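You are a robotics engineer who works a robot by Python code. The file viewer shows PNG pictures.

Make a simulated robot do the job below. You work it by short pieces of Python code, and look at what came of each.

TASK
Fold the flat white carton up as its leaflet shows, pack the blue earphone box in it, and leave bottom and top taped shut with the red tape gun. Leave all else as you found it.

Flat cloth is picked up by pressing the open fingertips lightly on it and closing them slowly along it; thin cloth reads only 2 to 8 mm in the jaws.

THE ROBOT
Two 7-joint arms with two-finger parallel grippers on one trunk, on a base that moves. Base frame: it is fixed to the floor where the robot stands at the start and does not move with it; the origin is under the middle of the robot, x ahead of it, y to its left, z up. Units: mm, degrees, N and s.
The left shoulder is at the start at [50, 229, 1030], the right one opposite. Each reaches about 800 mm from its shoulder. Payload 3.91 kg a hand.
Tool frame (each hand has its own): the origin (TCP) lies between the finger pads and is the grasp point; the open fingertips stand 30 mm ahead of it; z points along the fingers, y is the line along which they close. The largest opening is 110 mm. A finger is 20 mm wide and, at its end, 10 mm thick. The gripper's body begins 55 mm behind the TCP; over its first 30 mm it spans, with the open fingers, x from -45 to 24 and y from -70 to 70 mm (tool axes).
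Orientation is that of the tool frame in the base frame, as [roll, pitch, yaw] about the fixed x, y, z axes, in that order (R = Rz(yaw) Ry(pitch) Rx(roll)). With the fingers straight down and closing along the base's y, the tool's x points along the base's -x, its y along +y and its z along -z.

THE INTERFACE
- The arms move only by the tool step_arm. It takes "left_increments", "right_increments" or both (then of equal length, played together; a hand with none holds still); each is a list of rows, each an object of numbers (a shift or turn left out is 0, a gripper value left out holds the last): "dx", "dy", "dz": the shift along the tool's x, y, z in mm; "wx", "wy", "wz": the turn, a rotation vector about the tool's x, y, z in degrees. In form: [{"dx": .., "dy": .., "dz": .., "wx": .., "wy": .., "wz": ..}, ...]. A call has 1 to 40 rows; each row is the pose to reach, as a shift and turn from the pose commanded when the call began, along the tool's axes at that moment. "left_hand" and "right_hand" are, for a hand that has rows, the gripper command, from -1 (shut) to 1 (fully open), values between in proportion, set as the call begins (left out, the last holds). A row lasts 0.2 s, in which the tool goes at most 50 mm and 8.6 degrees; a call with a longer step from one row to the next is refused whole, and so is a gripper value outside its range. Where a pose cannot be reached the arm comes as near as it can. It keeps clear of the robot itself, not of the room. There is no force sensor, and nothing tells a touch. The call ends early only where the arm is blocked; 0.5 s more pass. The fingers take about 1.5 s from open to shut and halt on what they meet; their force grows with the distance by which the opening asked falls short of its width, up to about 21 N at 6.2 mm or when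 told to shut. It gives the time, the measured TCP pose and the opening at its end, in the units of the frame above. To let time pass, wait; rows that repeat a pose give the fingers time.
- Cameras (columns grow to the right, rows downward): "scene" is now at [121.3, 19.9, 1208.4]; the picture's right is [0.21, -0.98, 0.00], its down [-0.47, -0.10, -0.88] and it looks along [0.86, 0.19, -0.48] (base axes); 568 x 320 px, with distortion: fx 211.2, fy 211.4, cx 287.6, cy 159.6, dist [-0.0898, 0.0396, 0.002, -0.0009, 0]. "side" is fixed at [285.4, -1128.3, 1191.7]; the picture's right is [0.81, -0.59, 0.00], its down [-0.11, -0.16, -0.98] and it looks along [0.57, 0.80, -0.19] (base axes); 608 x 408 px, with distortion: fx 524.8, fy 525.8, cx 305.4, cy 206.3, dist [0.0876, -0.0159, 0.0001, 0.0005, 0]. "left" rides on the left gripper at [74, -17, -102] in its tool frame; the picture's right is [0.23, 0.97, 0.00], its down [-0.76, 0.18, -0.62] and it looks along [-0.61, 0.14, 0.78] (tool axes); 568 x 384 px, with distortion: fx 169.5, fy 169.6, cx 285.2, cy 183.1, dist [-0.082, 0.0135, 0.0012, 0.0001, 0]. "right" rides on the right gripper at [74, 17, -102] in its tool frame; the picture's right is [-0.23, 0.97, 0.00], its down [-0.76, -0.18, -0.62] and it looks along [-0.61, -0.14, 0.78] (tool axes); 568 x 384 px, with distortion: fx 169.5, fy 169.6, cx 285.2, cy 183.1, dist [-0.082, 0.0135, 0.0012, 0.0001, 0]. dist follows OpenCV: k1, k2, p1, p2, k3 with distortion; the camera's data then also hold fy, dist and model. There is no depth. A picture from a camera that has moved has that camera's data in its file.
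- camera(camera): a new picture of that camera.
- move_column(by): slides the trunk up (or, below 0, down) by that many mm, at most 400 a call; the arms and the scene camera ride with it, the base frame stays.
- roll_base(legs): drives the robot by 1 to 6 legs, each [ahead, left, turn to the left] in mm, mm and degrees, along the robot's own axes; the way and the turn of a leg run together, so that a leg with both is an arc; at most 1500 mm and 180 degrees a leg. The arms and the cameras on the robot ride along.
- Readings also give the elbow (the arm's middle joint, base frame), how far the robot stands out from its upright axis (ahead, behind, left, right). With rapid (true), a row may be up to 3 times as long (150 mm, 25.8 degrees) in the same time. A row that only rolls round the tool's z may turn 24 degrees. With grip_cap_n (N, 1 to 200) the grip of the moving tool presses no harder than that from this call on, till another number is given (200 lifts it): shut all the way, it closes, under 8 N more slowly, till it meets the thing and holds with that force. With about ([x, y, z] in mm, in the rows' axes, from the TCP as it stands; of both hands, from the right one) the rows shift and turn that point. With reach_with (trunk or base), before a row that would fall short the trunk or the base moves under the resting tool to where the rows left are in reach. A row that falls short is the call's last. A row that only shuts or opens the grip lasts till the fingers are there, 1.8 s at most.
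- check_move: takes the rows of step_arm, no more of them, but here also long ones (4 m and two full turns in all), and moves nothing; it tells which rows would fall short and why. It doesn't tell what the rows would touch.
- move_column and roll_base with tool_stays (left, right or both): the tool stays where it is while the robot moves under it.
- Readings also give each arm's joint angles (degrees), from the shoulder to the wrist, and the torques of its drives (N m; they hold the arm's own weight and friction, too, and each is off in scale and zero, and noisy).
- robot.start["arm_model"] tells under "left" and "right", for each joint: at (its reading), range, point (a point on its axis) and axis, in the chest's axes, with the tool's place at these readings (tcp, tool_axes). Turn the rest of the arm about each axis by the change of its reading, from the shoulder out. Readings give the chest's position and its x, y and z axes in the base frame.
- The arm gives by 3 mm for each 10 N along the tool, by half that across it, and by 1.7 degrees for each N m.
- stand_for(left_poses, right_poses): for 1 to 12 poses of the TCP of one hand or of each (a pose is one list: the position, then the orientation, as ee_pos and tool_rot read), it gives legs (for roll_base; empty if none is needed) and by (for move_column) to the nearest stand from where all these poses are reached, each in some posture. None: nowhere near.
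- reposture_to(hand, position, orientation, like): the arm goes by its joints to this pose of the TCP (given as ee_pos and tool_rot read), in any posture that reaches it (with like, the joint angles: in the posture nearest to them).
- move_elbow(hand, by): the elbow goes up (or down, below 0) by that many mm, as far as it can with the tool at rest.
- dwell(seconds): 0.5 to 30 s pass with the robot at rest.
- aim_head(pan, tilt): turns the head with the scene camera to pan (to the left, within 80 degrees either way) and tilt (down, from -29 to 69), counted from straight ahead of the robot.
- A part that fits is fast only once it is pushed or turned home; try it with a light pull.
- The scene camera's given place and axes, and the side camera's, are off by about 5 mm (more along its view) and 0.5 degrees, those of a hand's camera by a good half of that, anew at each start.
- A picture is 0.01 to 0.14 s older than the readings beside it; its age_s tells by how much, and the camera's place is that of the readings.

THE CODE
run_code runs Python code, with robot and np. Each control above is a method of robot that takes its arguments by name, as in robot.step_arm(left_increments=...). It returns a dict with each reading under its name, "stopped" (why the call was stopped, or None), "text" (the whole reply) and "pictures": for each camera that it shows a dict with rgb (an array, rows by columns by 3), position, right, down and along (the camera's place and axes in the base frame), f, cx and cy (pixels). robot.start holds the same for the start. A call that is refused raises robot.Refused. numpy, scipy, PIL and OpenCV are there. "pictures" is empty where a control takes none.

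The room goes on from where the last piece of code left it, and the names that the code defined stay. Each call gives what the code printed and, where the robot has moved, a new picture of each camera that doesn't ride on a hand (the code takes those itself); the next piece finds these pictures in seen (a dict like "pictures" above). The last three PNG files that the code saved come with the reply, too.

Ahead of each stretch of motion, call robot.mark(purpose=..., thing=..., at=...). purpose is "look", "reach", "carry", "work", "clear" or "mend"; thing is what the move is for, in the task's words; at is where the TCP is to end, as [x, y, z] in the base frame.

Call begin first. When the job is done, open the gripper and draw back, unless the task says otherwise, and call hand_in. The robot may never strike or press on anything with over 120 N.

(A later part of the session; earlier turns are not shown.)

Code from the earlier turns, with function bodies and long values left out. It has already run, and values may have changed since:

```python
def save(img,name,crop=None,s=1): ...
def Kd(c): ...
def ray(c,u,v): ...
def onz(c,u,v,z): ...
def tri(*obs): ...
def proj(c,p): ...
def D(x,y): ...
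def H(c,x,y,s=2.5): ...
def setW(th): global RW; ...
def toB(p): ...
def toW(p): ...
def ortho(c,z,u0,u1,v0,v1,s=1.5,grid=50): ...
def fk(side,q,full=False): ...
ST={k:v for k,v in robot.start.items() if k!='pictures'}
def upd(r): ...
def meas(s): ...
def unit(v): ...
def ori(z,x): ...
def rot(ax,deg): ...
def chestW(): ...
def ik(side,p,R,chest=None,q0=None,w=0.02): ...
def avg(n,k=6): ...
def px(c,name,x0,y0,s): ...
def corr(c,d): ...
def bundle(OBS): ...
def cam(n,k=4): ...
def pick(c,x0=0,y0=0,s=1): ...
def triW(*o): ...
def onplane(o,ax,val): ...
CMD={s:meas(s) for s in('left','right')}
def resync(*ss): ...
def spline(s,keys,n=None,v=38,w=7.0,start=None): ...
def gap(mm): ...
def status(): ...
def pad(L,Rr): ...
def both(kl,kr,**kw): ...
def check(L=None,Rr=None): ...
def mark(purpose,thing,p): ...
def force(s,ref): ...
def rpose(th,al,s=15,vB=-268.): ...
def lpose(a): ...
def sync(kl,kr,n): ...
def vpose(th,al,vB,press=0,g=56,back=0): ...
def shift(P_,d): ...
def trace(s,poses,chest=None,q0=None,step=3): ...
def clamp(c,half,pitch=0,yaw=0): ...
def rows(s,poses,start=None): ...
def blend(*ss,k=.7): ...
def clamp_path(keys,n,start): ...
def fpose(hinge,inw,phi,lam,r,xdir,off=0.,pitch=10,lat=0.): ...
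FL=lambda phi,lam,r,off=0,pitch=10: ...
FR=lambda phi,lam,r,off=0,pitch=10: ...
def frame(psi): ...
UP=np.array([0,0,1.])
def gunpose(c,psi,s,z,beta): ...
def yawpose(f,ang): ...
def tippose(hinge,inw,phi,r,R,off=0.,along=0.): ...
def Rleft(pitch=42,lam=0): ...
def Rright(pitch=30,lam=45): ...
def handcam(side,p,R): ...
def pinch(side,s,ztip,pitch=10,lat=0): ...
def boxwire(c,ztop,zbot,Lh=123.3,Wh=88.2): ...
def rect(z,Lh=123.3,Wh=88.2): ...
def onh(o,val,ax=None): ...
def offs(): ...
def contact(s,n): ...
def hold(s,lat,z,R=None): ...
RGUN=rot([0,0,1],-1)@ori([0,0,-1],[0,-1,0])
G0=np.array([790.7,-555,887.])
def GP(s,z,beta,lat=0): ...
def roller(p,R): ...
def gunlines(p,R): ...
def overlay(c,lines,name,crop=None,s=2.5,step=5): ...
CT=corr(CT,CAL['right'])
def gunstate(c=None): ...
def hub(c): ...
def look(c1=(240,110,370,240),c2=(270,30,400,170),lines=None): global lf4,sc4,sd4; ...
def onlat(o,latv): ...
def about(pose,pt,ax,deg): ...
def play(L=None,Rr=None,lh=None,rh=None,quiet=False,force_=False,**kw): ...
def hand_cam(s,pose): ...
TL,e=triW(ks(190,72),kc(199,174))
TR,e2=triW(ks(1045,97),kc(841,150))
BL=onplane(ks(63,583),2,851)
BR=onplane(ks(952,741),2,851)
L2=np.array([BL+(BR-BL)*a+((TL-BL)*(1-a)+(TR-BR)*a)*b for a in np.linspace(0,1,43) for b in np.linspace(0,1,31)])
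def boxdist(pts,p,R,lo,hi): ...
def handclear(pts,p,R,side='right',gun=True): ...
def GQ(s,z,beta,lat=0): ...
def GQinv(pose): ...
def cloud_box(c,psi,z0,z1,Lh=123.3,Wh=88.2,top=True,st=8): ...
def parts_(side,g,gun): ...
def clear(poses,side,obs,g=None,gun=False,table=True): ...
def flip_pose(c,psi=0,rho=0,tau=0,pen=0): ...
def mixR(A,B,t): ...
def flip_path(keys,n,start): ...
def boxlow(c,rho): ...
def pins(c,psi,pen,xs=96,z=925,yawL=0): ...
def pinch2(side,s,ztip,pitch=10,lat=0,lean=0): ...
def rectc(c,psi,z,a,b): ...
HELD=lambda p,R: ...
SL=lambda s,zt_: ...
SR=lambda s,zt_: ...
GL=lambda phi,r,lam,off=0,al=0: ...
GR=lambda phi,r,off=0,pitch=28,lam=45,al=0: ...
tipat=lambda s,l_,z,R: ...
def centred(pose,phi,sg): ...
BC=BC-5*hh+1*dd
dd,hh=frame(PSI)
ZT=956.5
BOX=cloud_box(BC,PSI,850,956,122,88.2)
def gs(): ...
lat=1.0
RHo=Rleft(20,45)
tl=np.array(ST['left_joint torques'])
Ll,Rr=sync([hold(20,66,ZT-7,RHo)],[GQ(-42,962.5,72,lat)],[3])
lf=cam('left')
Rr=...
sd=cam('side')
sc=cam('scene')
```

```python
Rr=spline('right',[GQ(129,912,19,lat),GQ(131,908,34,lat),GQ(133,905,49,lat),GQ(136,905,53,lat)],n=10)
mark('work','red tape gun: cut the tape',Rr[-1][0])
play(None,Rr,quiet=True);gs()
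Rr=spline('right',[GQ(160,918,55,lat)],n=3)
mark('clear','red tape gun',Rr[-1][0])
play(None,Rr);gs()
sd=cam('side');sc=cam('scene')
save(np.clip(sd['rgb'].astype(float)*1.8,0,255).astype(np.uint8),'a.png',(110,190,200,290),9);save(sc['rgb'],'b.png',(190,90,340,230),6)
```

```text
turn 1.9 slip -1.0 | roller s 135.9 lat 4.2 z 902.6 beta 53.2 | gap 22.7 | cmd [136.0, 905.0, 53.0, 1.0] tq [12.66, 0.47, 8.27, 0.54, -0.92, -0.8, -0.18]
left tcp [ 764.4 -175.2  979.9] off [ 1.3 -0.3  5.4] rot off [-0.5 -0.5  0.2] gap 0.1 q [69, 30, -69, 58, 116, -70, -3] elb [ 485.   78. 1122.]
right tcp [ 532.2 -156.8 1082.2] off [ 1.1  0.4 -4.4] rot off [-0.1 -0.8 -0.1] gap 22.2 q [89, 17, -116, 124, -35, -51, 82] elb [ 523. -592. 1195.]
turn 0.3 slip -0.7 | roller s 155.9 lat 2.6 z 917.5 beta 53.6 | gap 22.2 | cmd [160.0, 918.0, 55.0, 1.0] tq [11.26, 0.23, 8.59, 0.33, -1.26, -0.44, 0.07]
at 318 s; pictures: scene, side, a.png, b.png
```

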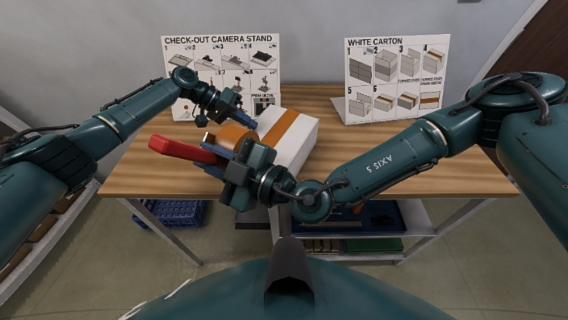

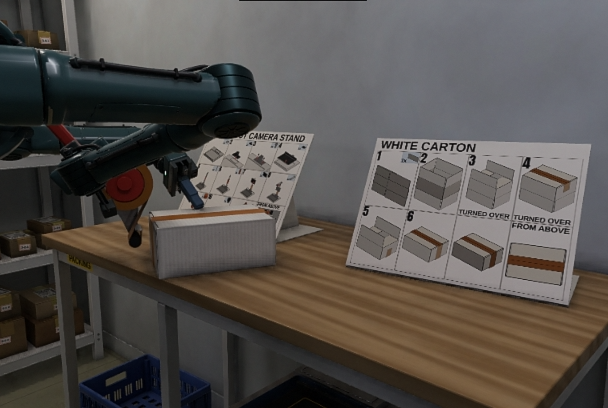

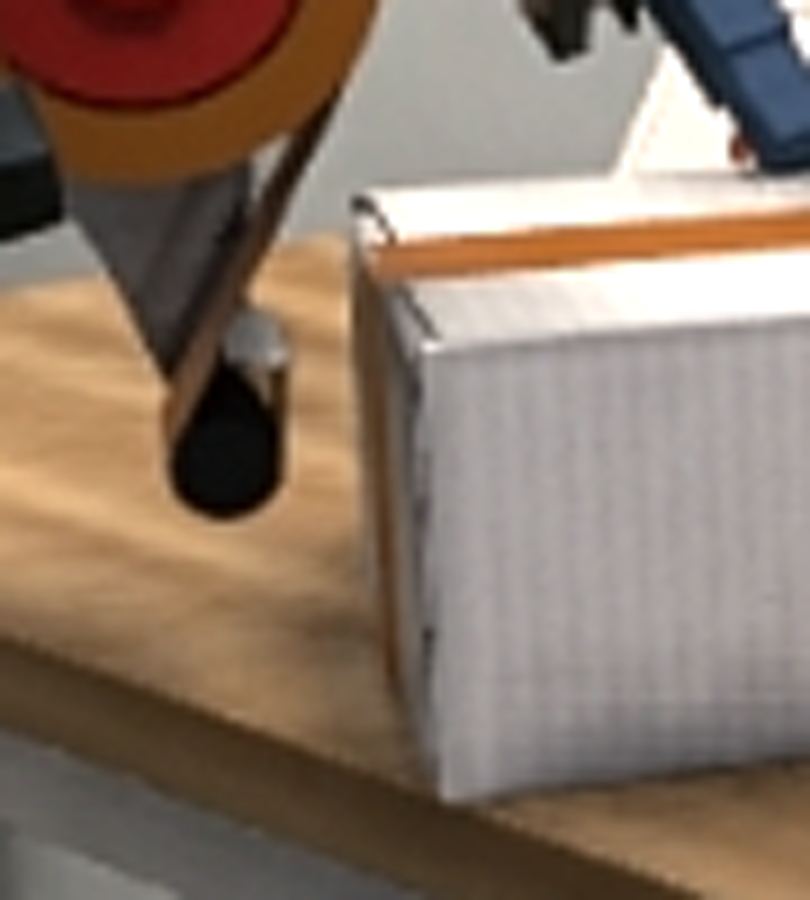

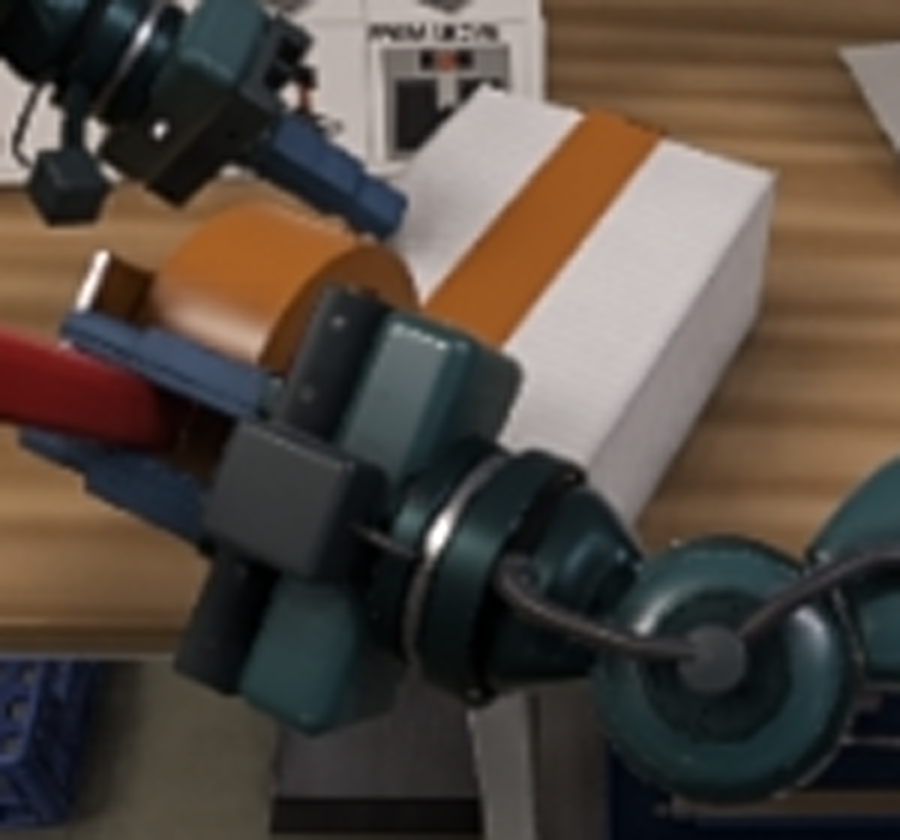

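```python
def visible(pose,pt,side='right',g=22,gun=True):
    p,R=pose;c=np.array([74,17 if side=='right' else -17,-102.]);x=R.T@(pt-p);t=np.linspace(.03,1,150)[:,None];ray_=c+(x-c)*t
    for k,(lo,hi) in parts_(side,g,gun).items():
        if k=='cam':continue
        if k=='roll':
            m=(np.hypot(ray_[:,0]-77,ray_[:,1]+27)<55)&(ray_[:,2]>-16)&(ray_[:,2]<42)
        else: m=np.all((ray_>np.array(lo))&(ray_<np.array(hi)),1)
        if m.any(): return k
    uv=proj(CT,x)[0];return uv.round(0).tolist() if (0<uv[0]<568 and 0<uv[1]<384 and (x-c)@CT['along']>0) else 'out'
ang,dx,_,_=gs();RH=RGUN@rot([0,0,1],-ang);GH=np.array(G0,float)-RGUN[:,0]*dx
K1=GQ(156,985,58,-22);K2=GQ(95,1015,66,-100)
WP=[BC-dd*124+hh*l_+UP*z for l_,z in((0,945),(0,915),(0,875))]
for pos in[(800,-510,1070),(805,-520,1050),(810,-510,1040)]:
    for m in(.4,.5,.6,.7):
        P_=(np.array(pos,float),mixR(GQ(0,0,84)[1],RH,m));cc=P_[0]+P_[1]@[74,17,-102]-BC
        print(pos,m,round(cc@dd),round(cc@hh),round(cc[2]),[visible(P_,w_) for w_ in WP],end=' ');clear([P_],'right',{'box':BOX,'L2':L2},22,True)
```

```text
turn 0.3 slip -0.7 | roller s 155.8 lat 2.6 z 917.6 beta 53.6 | gap 22.2 | cmd [160.0, 918.0, 55.0, 1.0] tq [11.26, 0.23, 8.59, 0.33, -1.26, -0.44, 0.07]
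(800, -510, 1070) 0.4 -173 -327 1068 ['roll', 'roll', 'roll'] right {'box': (119, 'roll', 0), 'L2': (75, 'roll', 0), 'table': (29, 'nose', 0)}
(800, -510, 1070) 0.5 -176 -326 1088 ['handle', 'roll', 'roll'] right {'box': (126, 'roll', 0), 'L2': (84, 'roll', 0), 'table': (45, 'nose', 0)}
(800, -510, 1070) 0.6 -179 -321 1108 ['handle', 'handle', 'roll'] right {'box': (133, 'f+', 0), 'L2': (94, 'roll', 0), 'table': (65, 'nose', 0)}
(800, -510, 1070) 0.7 -181 -313 1126 ['handle', 'handle', 'handle'] right {'box': (130, 'handle', 0), 'L2': (103, 'roll', 0), 'table': (89, 'nose', 0)}
(805, -520, 1050) 0.4 -182 -334 1048 [[303.0, 123.0], 'roll', 'roll'] right {'box': (118, 'roll', 0), 'L2': (62, 'roll', 0), 'table': (9, 'nose', 0)}
(805, -520, 1050) 0.5 -185 -332 1068 [[301.0, 142.0], [301.0, 129.0], 'roll'] right {'box': (125, 'roll', 0), 'L2': (72, 'roll', 0), 'table': (25, 'nose', 0)}
(805, -520, 1050) 0.6 -188 -328 1088 ['handle', 'f+', [298.0, 132.0]] right {'box': (125, 'handle', 0), 'L2': (81, 'roll', 0), 'table': (45, 'nose', 0)}
(805, -520, 1050) 0.7 -190 -320 1106 ['handle', 'handle', 'handle'] right {'box': (115, 'handle', 0), 'L2': (91, 'roll', 0), 'table': (69, 'nose', 0)}
(810, -510, 1040) 0.4 -182 -323 1038 [[305.0, 127.0], 'roll', 'roll'] right {'box': (104, 'roll', 0), 'L2': (52, 'roll', 0), 'table': (-1, 'nose', 0)}
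(810, -510, 1040) 0.5 -185 -321 1058 ['f+', [302.0, 131.0], 'roll'] right {'box': (111, 'f+', 0), 'L2': (61, 'roll', 0), 'table': (15, 'nose', 0)}
(810, -510, 1040) 0.6 -188 -317 1078 ['f+', 'f+', [299.0, 133.0]] right {'box': (110, 'handle', 0), 'L2': (70, 'roll', 0), 'table': (35, 'nose', 0)}
(810, -510, 1040) 0.7 -189 -309 1096 ['handle', 'handle', 'handle'] right {'box': (102, 'handle', 0), 'L2': (80, 'roll', 0), 'table': (59, 'nose', 0)}
at 318 s; pictures: none, as the robot has not moved
```

```python
WP=[BC-dd*124+hh*l_+UP*z for l_ in(-24,24) for z in(950,905,870)]
res=[]
for pos in[(800,-510,1090),(800,-520,1070),(810,-520,1090),(810,-500,1080),(815,-530,1070),(800,-540,1060)]:
  for m in(.2,.3,.4,.5,.6):
    for yw in(0,-10,-20):
      for b_ in(84,74):
        P_=(np.array(pos,float),rot([0,0,1],yw)@mixR(GQ(0,0,b_)[1],RH,m));v=[visible(P_,w_) for w_ in WP];cc=P_[0]+P_[1]@[74,17,-102]-BC
        if all(isinstance(x,list) for x in v):
            Pp=parts_('right',22,True);d2=min(boxdist(L2,*P_,*x) for x in Pp.values());zl=min((P_[0]+P_[1]@np.array([a,b,c]))[2] for a in(130,195) for b in(0,45) for c in(-16,40))-850
            res.append((pos,m,yw,b_,round(cc@dd),round(d2),round(zl),min(x[0] for x in v),ik('right',*P_,w=.01)[1]))
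for x in res:
    if x[6]>25 and x[5]>40: print(x)
```

```text
((800, -510, 1090), 0.3, -10, 84, -148, 88, 44, 320.0, 0.0)
((800, -510, 1090), 0.3, -10, 74, -154, 84, 44, 326.0, 0.0)
((800, -510, 1090), 0.3, -20, 84, -126, 102, 44, 342.0, 0.0)
((800, -510, 1090), 0.3, -20, 74, -132, 100, 44, 347.0, 0.0)
((800, -510, 1090), 0.4, -10, 84, -151, 99, 54, 316.0, 0.0)
((800, -510, 1090), 0.4, -10, 74, -155, 95, 56, 320.0, 0.0)
((800, -510, 1090), 0.4, -20, 84, -129, 115, 54, 335.0, 0.0)
((800, -510, 1090), 0.4, -20, 74, -134, 112, 56, 340.0, 0.0)
((800, -510, 1090), 0.5, -10, 84, -154, 111, 70, 312.0, 0.0)
((800, -510, 1090), 0.5, -10, 74, -157, 107, 71, 315.0, 0.0)
((800, -510, 1090), 0.5, -20, 84, -133, 128, 70, 330.0, 0.0)
((800, -510, 1090), 0.5, -20, 74, -135, 125, 71, 334.0, 0.0)
((800, -510, 1090), 0.6, -20, 84, -137, 130, 90, 326.0, 0.0)
((800, -510, 1090), 0.6, -20, 74, -138, 130, 91, 329.0, 0.0)
((800, -520, 1070), 0.4, -10, 84, -155, 91, 34, 318.0, 0.0)
((800, -520, 1070), 0.4, -10, 74, -160, 87, 36, 321.0, 0.0)
((800, -520, 1070), 0.4, -20, 84, -134, 107, 34, 338.0, 0.0)
((800, -520, 1070), 0.4, -20, 74, -138, 104, 36, 341.0, 0.0)
((800, -520, 1070), 0.5, -10, 84, -159, 102, 50, 314.0, 0.0)
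((800, -520, 1070), 0.5, -10, 74, -162, 98, 51, 316.0, 0.0)
((800, -520, 1070), 0.5, -20, 84, -137, 120, 50, 333.0, 0.0)
((800, -520, 1070), 0.5, -20, 74, -140, 117, 51, 336.0, 0.0)
((800, -520, 1070), 0.6, -20, 84, -141, 121, 70, 329.0, 0.0)
((800, -520, 1070), 0.6, -20, 74, -143, 121, 71, 331.0, 0.0)
((810, -520, 1090), 0.3, 0, 74, -189, 64, 44, 311.0, 0.0)
((810, -520, 1090), 0.3, -10, 84, -161, 81, 44, 327.0, 0.0)
((810, -520, 1090), 0.3, -10, 74, -167, 77, 44, 332.0, 0.0)
((810, -520, 1090), 0.3, -20, 84, -140, 95, 44, 350.0, 0.0)
((810, -520, 1090), 0.3, -20, 74, -146, 93, 44, 354.0, 0.0)
((810, -520, 1090), 0.4, -10, 84, -164, 92, 54, 322.0, 0.0)
((810, -520, 1090), 0.4, -10, 74, -169, 88, 56, 326.0, 0.0)
((810, -520, 1090), 0.4, -20, 84, -143, 108, 54, 342.0, 0.0)
((810, -520, 1090), 0.4, -20, 74, -147, 105, 56, 347.0, 0.0)
((810, -520, 1090), 0.5, -10, 84, -168, 104, 70, 318.0, 0.0)
((810, -520, 1090), 0.5, -10, 74, -171, 99, 71, 321.0, 0.0)
((810, -520, 1090), 0.5, -20, 84, -146, 121, 70, 337.0, 0.0)
((810, -520, 1090), 0.5, -20, 74, -149, 118, 71, 341.0, 0.0)
((810, -520, 1090), 0.6, -10, 84, -171, 115, 90, 315.0, 0.0)
((810, -520, 1090), 0.6, -10, 74, -173, 111, 91, 317.0, 0.0)
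((810, -520, 1090), 0.6, -20, 84, -150, 122, 90, 332.0, 0.0)
((810, -520, 1090), 0.6, -20, 74, -152, 123, 91, 335.0, 0.0)
((810, -500, 1080), 0.3, -10, 84, -152, 73, 34, 323.0, 0.0)
((810, -500, 1080), 0.3, -10, 74, -158, 69, 34, 328.0, 0.0)
((810, -500, 1080), 0.3, -20, 84, -131, 87, 34, 345.0, 0.0)
((810, -500, 1080), 0.3, -20, 74, -137, 85, 34, 350.0, 0.0)
((810, -500, 1080), 0.4, -10, 84, -155, 84, 44, 319.0, 0.0)
((810, -500, 1080), 0.4, -10, 74, -160, 80, 46, 323.0, 0.0)
((810, -500, 1080), 0.4, -20, 84, -133, 100, 44, 338.0, 0.0)
((810, -500, 1080), 0.4, -20, 74, -138, 97, 46, 342.0, 0.0)
((810, -500, 1080), 0.5, -10, 84, -159, 96, 60, 315.0, 0.0)
((810, -500, 1080), 0.5, -10, 74, -162, 92, 61, 318.0, 0.0)
((810, -500, 1080), 0.5, -20, 84, -137, 113, 60, 333.0, 0.0)
((810, -500, 1080), 0.5, -20, 74, -140, 110, 61, 337.0, 0.0)
((810, -500, 1080), 0.6, -20, 84, -141, 114, 80, 328.0, 0.0)
((810, -500, 1080), 0.6, -20, 74, -143, 115, 81, 331.0, 0.0)
((815, -530, 1070), 0.4, 0, 74, -200, 60, 36, 309.0, 0.0)
((815, -530, 1070), 0.4, -10, 84, -173, 80, 34, 326.0, 0.0)
((815, -530, 1070), 0.4, -10, 74, -178, 75, 36, 329.0, 0.0)
((815, -530, 1070), 0.4, -20, 84, -152, 95, 34, 347.0, 0.0)
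((815, -530, 1070), 0.4, -20, 74, -156, 92, 36, 350.0, 0.0)
((815, -530, 1070), 0.5, 0, 74, -202, 70, 51, 305.0, 0.0)
((815, -530, 1070), 0.5, -10, 84, -177, 91, 50, 322.0, 0.0)
((815, -530, 1070), 0.5, -10, 74, -180, 87, 51, 324.0, 0.0)
((815, -530, 1070), 0.5, -20, 84, -155, 108, 50, 341.0, 0.0)
((815, -530, 1070), 0.5, -20, 74, -158, 105, 51, 344.0, 0.0)
((815, -530, 1070), 0.6, -10, 84, -180, 102, 70, 318.0, 0.0)
((815, -530, 1070), 0.6, -10, 74, -182, 99, 71, 320.0, 0.0)
((815, -530, 1070), 0.6, -20, 84, -159, 110, 70, 336.0, 0.0)
((815, -530, 1070), 0.6, -20, 74, -161, 110, 71, 339.0, 0.0)
((800, -540, 1060), 0.4, -10, 74, -169, 85, 26, 324.0, 0.0)
((800, -540, 1060), 0.4, -20, 74, -147, 102, 26, 345.0, 0.0)
((800, -540, 1060), 0.5, -10, 84, -168, 100, 40, 318.0, 0.0)
((800, -540, 1060), 0.5, -10, 74, -171, 96, 41, 319.0, 0.0)
((800, -540, 1060), 0.5, -20, 84, -146, 118, 40, 337.0, 0.0)
((800, -540, 1060), 0.5, -20, 74, -149, 115, 41, 339.0, 0.0)
((800, -540, 1060), 0.6, -20, 84, -150, 119, 60, 333.0, 0.0)
((800, -540, 1060), 0.6, -20, 74, -152, 119, 61, 334.0, 0.0)
at 318 s; pictures: none, as the robot has not moved
```

```python
RV=rot([0,0,1],-8)@mixR(GQ(0,0,74)[1],RH,.45);VIA=(np.array([810,-522,1085.]),RV)
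Rr=spline('right',[K1,K2,(np.array([715,-420,1160.]),mixR(K2[1],RV,.55)),VIA]);print(len(Rr))
clear(Rr[2:],'right',{'box':BOX,'L2':L2},22,True)
Ll=spline('left',[shift(CMD['left'],[-6,12,36]),shift(CMD['left'],[-70,120,100])],n=12)
mark('carry','red tape gun back to its place',GH)
play(Ll,Rr)
rc=cam('right');sd=cam('side');sc=cam('scene');gs()
save(np.clip(rc['rgb'].astype(float)*1.5,0,255).astype(np.uint8),'c.png',(280,70,440,190),6)
save(sd['rgb'],'a.png',(135,185,295,295),6);save(sc['rgb'],'b.png',(210,90,340,210),7)
```

```text
18
right {'box': (24, 'nose', 0), 'L2': (88, 'roll', 15), 'table': (53, 'nose', 15)}
left tcp [ 693.4  -54.5 1072.9] off [ 0.2  0.5 -1.6] rot off [0.2 0.1 0. ] gap 0.1 q [72, 54, -63, 80, 122, -80, 4] elb [ 410.  179. 1155.]
right tcp [ 808.  -522.7 1082.7] off [-2.  -0.7 -2.3] rot off [ 0.4 -0.9  0.1] gap 21.9 q [110, 44, -126, 70, -22, 41, 95] elb [ 445. -718. 1275.]
turn -0.6 slip -0.1 | roller s -198.4 lat -318.2 z 937.2 beta 67.8 | gap 21.9 | cmd [-208.9, 901.8, 70.1, -196.6] tq [16.09, -1.68, 8.04, -3.23, 0.7, -0.47, 0.01]
at 323 s; pictures: scene, side, c.png, a.png, b.png
```

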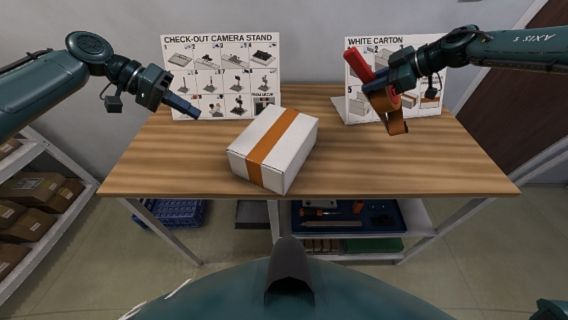

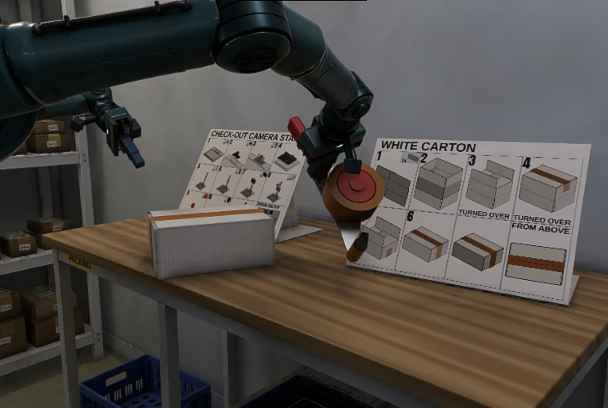

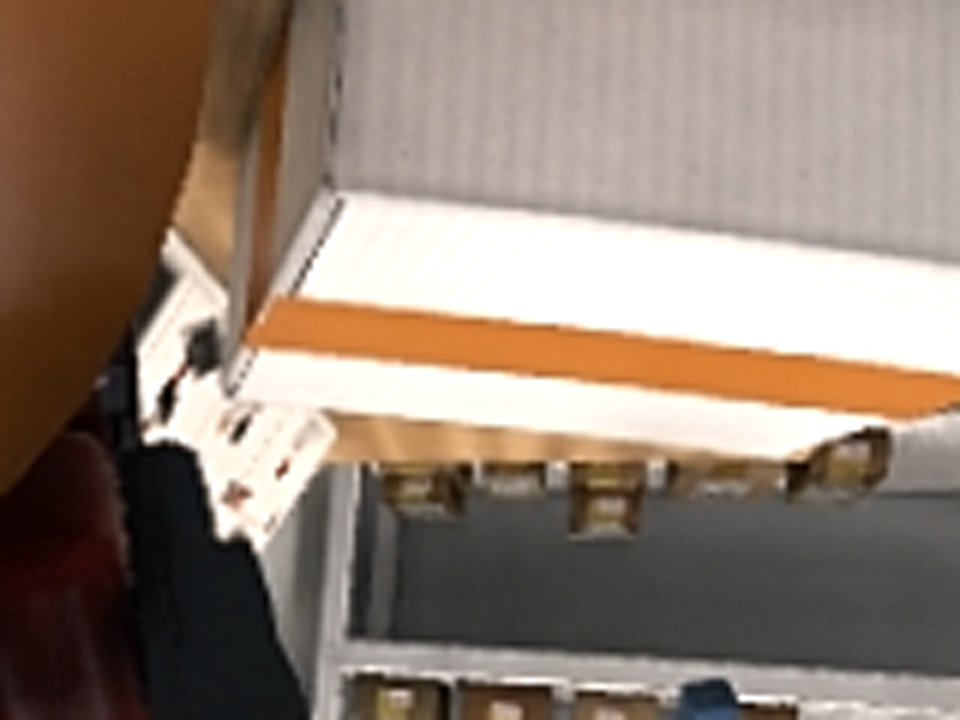

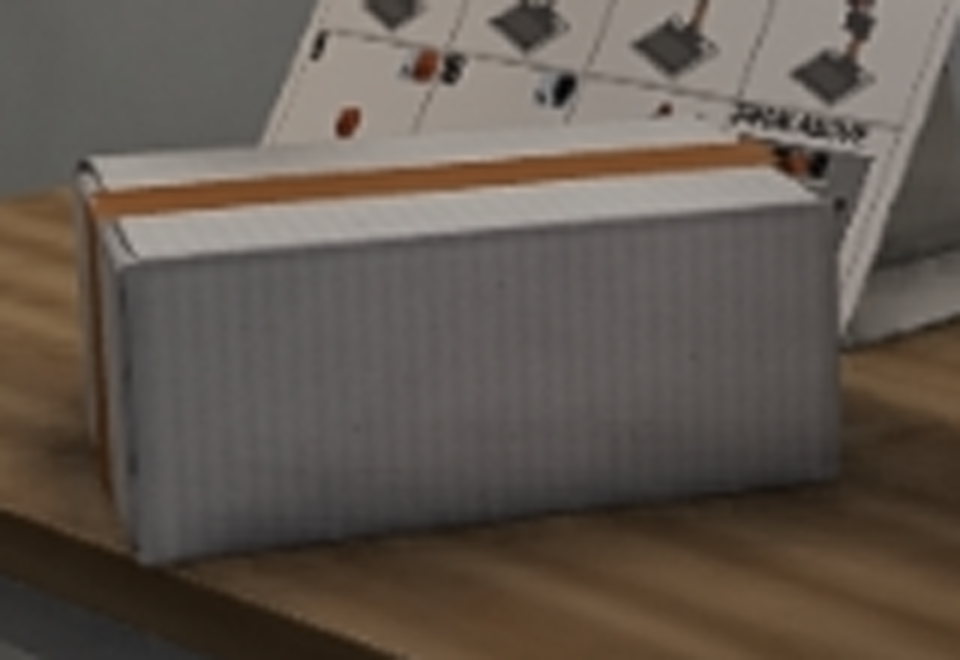

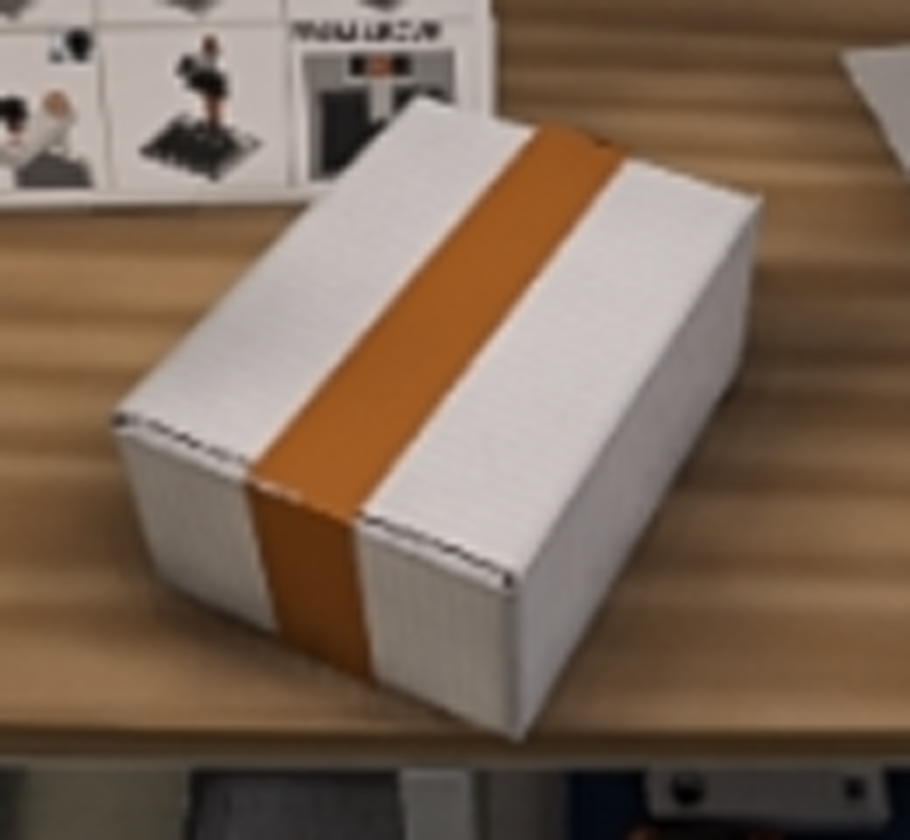

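```python
p,R=meas('right');CMD['right']=(p+[.8,0,2.6],R)
ang,dx,_,_=gs();RH=RGUN@rot([0,0,1],-ang*.5);GH=np.array(G0,float)-RGUN[:,0]*dx
Rr=spline('right',[(np.array([795,-548,1010.]),mixR(R,RH,.85)),(GH+[0,0,75],RH),(GH+[0,0,16],RH)])
clear(Rr,'right',{'box':BOX,'L2':L2},22,True)
mark('carry','red tape gun back to its place',GH)
play(None,Rr)
resync('right');CMD['right']=(CMD['right'][0]+[0,0,1.0],CMD['right'][1])
play(None,spline('right',[(GH+[0,0,.5],RH)],n=3))
sd=cam('side');save(sd['rgb'],'a.png',(260,190,440,330),5)
```

```text
turn -0.6 slip -0.1 | roller s -198.4 lat -318.2 z 937.2 beta 67.8 | gap 21.9 | cmd [-209.5, 902.4, 69.6, -197.8] tq [16.09, -1.68, 8.04, -3.23, 0.7, -0.47, 0.01]
right {'box': (48, 'handle', 8), 'L2': (45, 'roll', 11), 'table': (11, 'nose', 11)}
left tcp [ 693.4  -54.5 1072.8] off [ 0.2  0.5 -1.7] rot off [0.2 0.1 0. ] gap 0.1 q [72, 54, -63, 80, 122, -81, 4] elb [ 413.  182. 1150.]
right tcp [ 791.1 -554.2  900.3] off [ 0.4  0.9 -2.7] rot off [-0.2  0.2 -0.5] gap 21.9 q [91, 20, -126, 42, -62, 68, 107] elb [ 515. -611. 1198.]
left tcp [ 693.3  -54.4 1072.9] off [ 0.1  0.5 -1.6] rot off [0.2 0.1 0. ] gap 0.1 q [72, 54, -63, 80, 122, -81, 4] elb [ 411.  183. 1152.]
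right tcp [ 791.5 -554.2  887.2] off [ 0.8  0.9 -0.3] rot off [-0.3 -0.1  0.1] gap 21.9 q [89, 20, -126, 41, -62, 67, 106] elb [ 519. -608. 1186.]
at 327 s; pictures: scene, side, a.png
```

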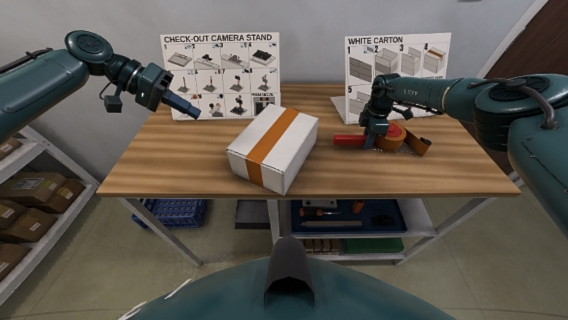

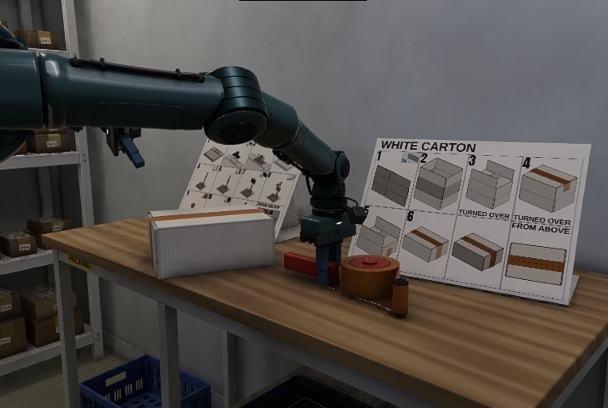

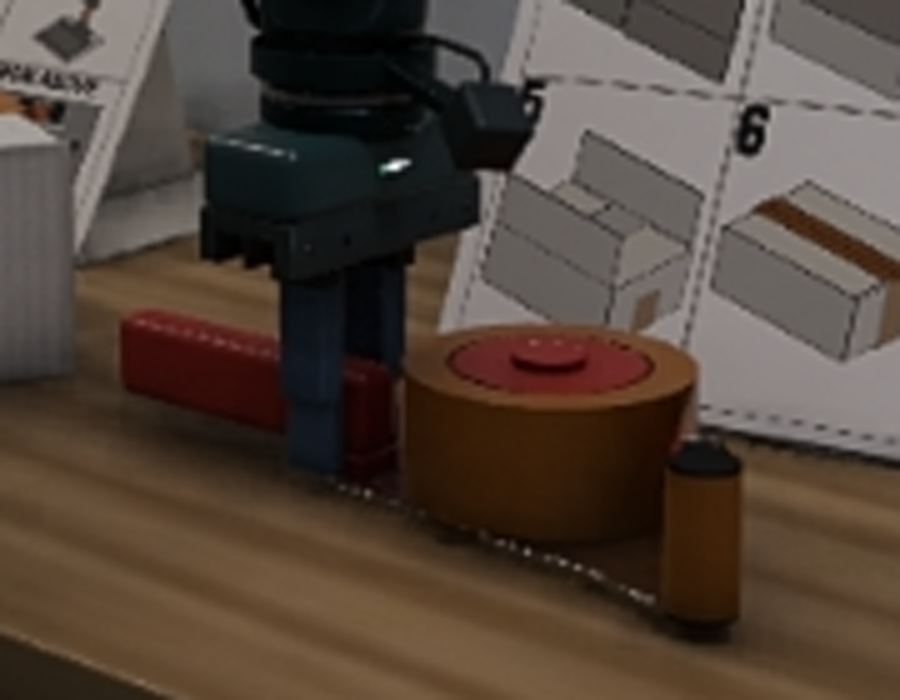

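```python
END=GH+[-90,-10,170]
mark('clear','red tape gun',END)
play([CMD['left']],[CMD['right']],lh=60,rh=56,quiet=True)
Rr=spline('right',[(GH+[0,0,60],RH),(END,RH)])
play([CMD['left']]*2,Rr[:2],quiet=True)
play([CMD['left']]*len(Rr[2:]),Rr[2:],lh=100,rh=100)
sd=cam('side');sc=cam('scene')
gl=[(np.array([780,-441,892.]),np.array([780,-571,892.])),(np.array([802,-441,892.]),np.array([802,-571,892.]))]
th=np.linspace(0,2*np.pi,25);q=[np.array([816.5+54*np.cos(t),-630+54*np.sin(t),902]) for t in th];gl+=list(zip(q,q[1:]))
gl+=[(np.array([938,158,850.]),np.array([938,-262,850.])),(BL,BR),(BL,TL),(TL,TR)]
overlay(sc,gl,'b.png',(90,10,530,220),2.4,step=8);overlay(sd,gl,'a.png',(120,110,608,340),2.2,step=8)
```

```text
left tcp [ 693.4  -55.1 1073.2] off [ 0.3 -0.1 -1.3] rot off [0.2 0.1 0.1] gap 99.9 q [72, 54, -63, 80, 122, -80, 4] elb [ 411.  181. 1154.]
right tcp [ 699.4 -563.7 1056. ] off [-1.3  1.4 -1. ] rot off [-0.  -0.   0.1] gap 100.7 q [117, 41, -125, 83, -68, 77, 124] elb [ 444. -711. 1304.]
at 332 s; pictures: scene, side, b.png, a.png
```

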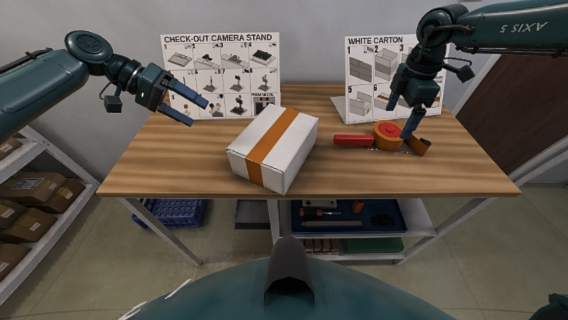

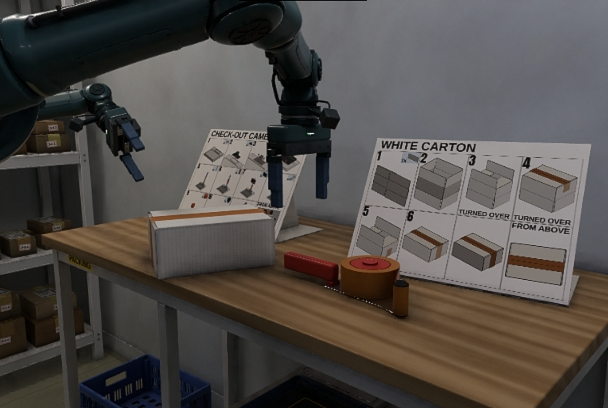

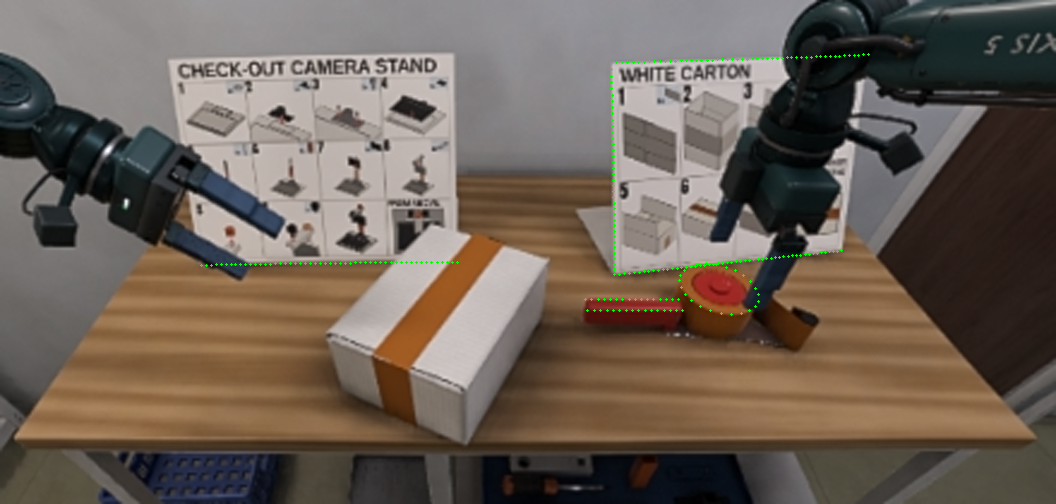

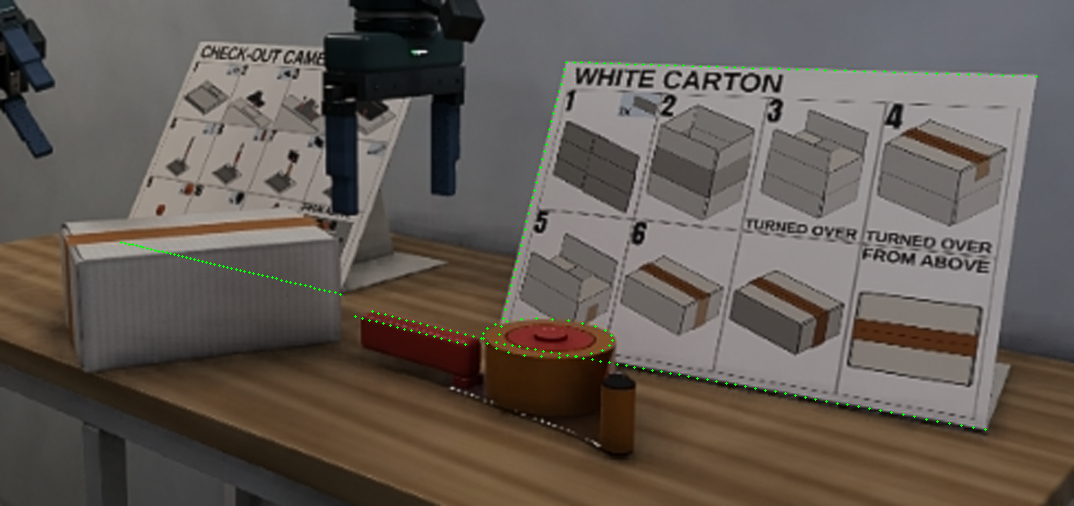

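Request:
hand_in()

```text
Handed in.
```

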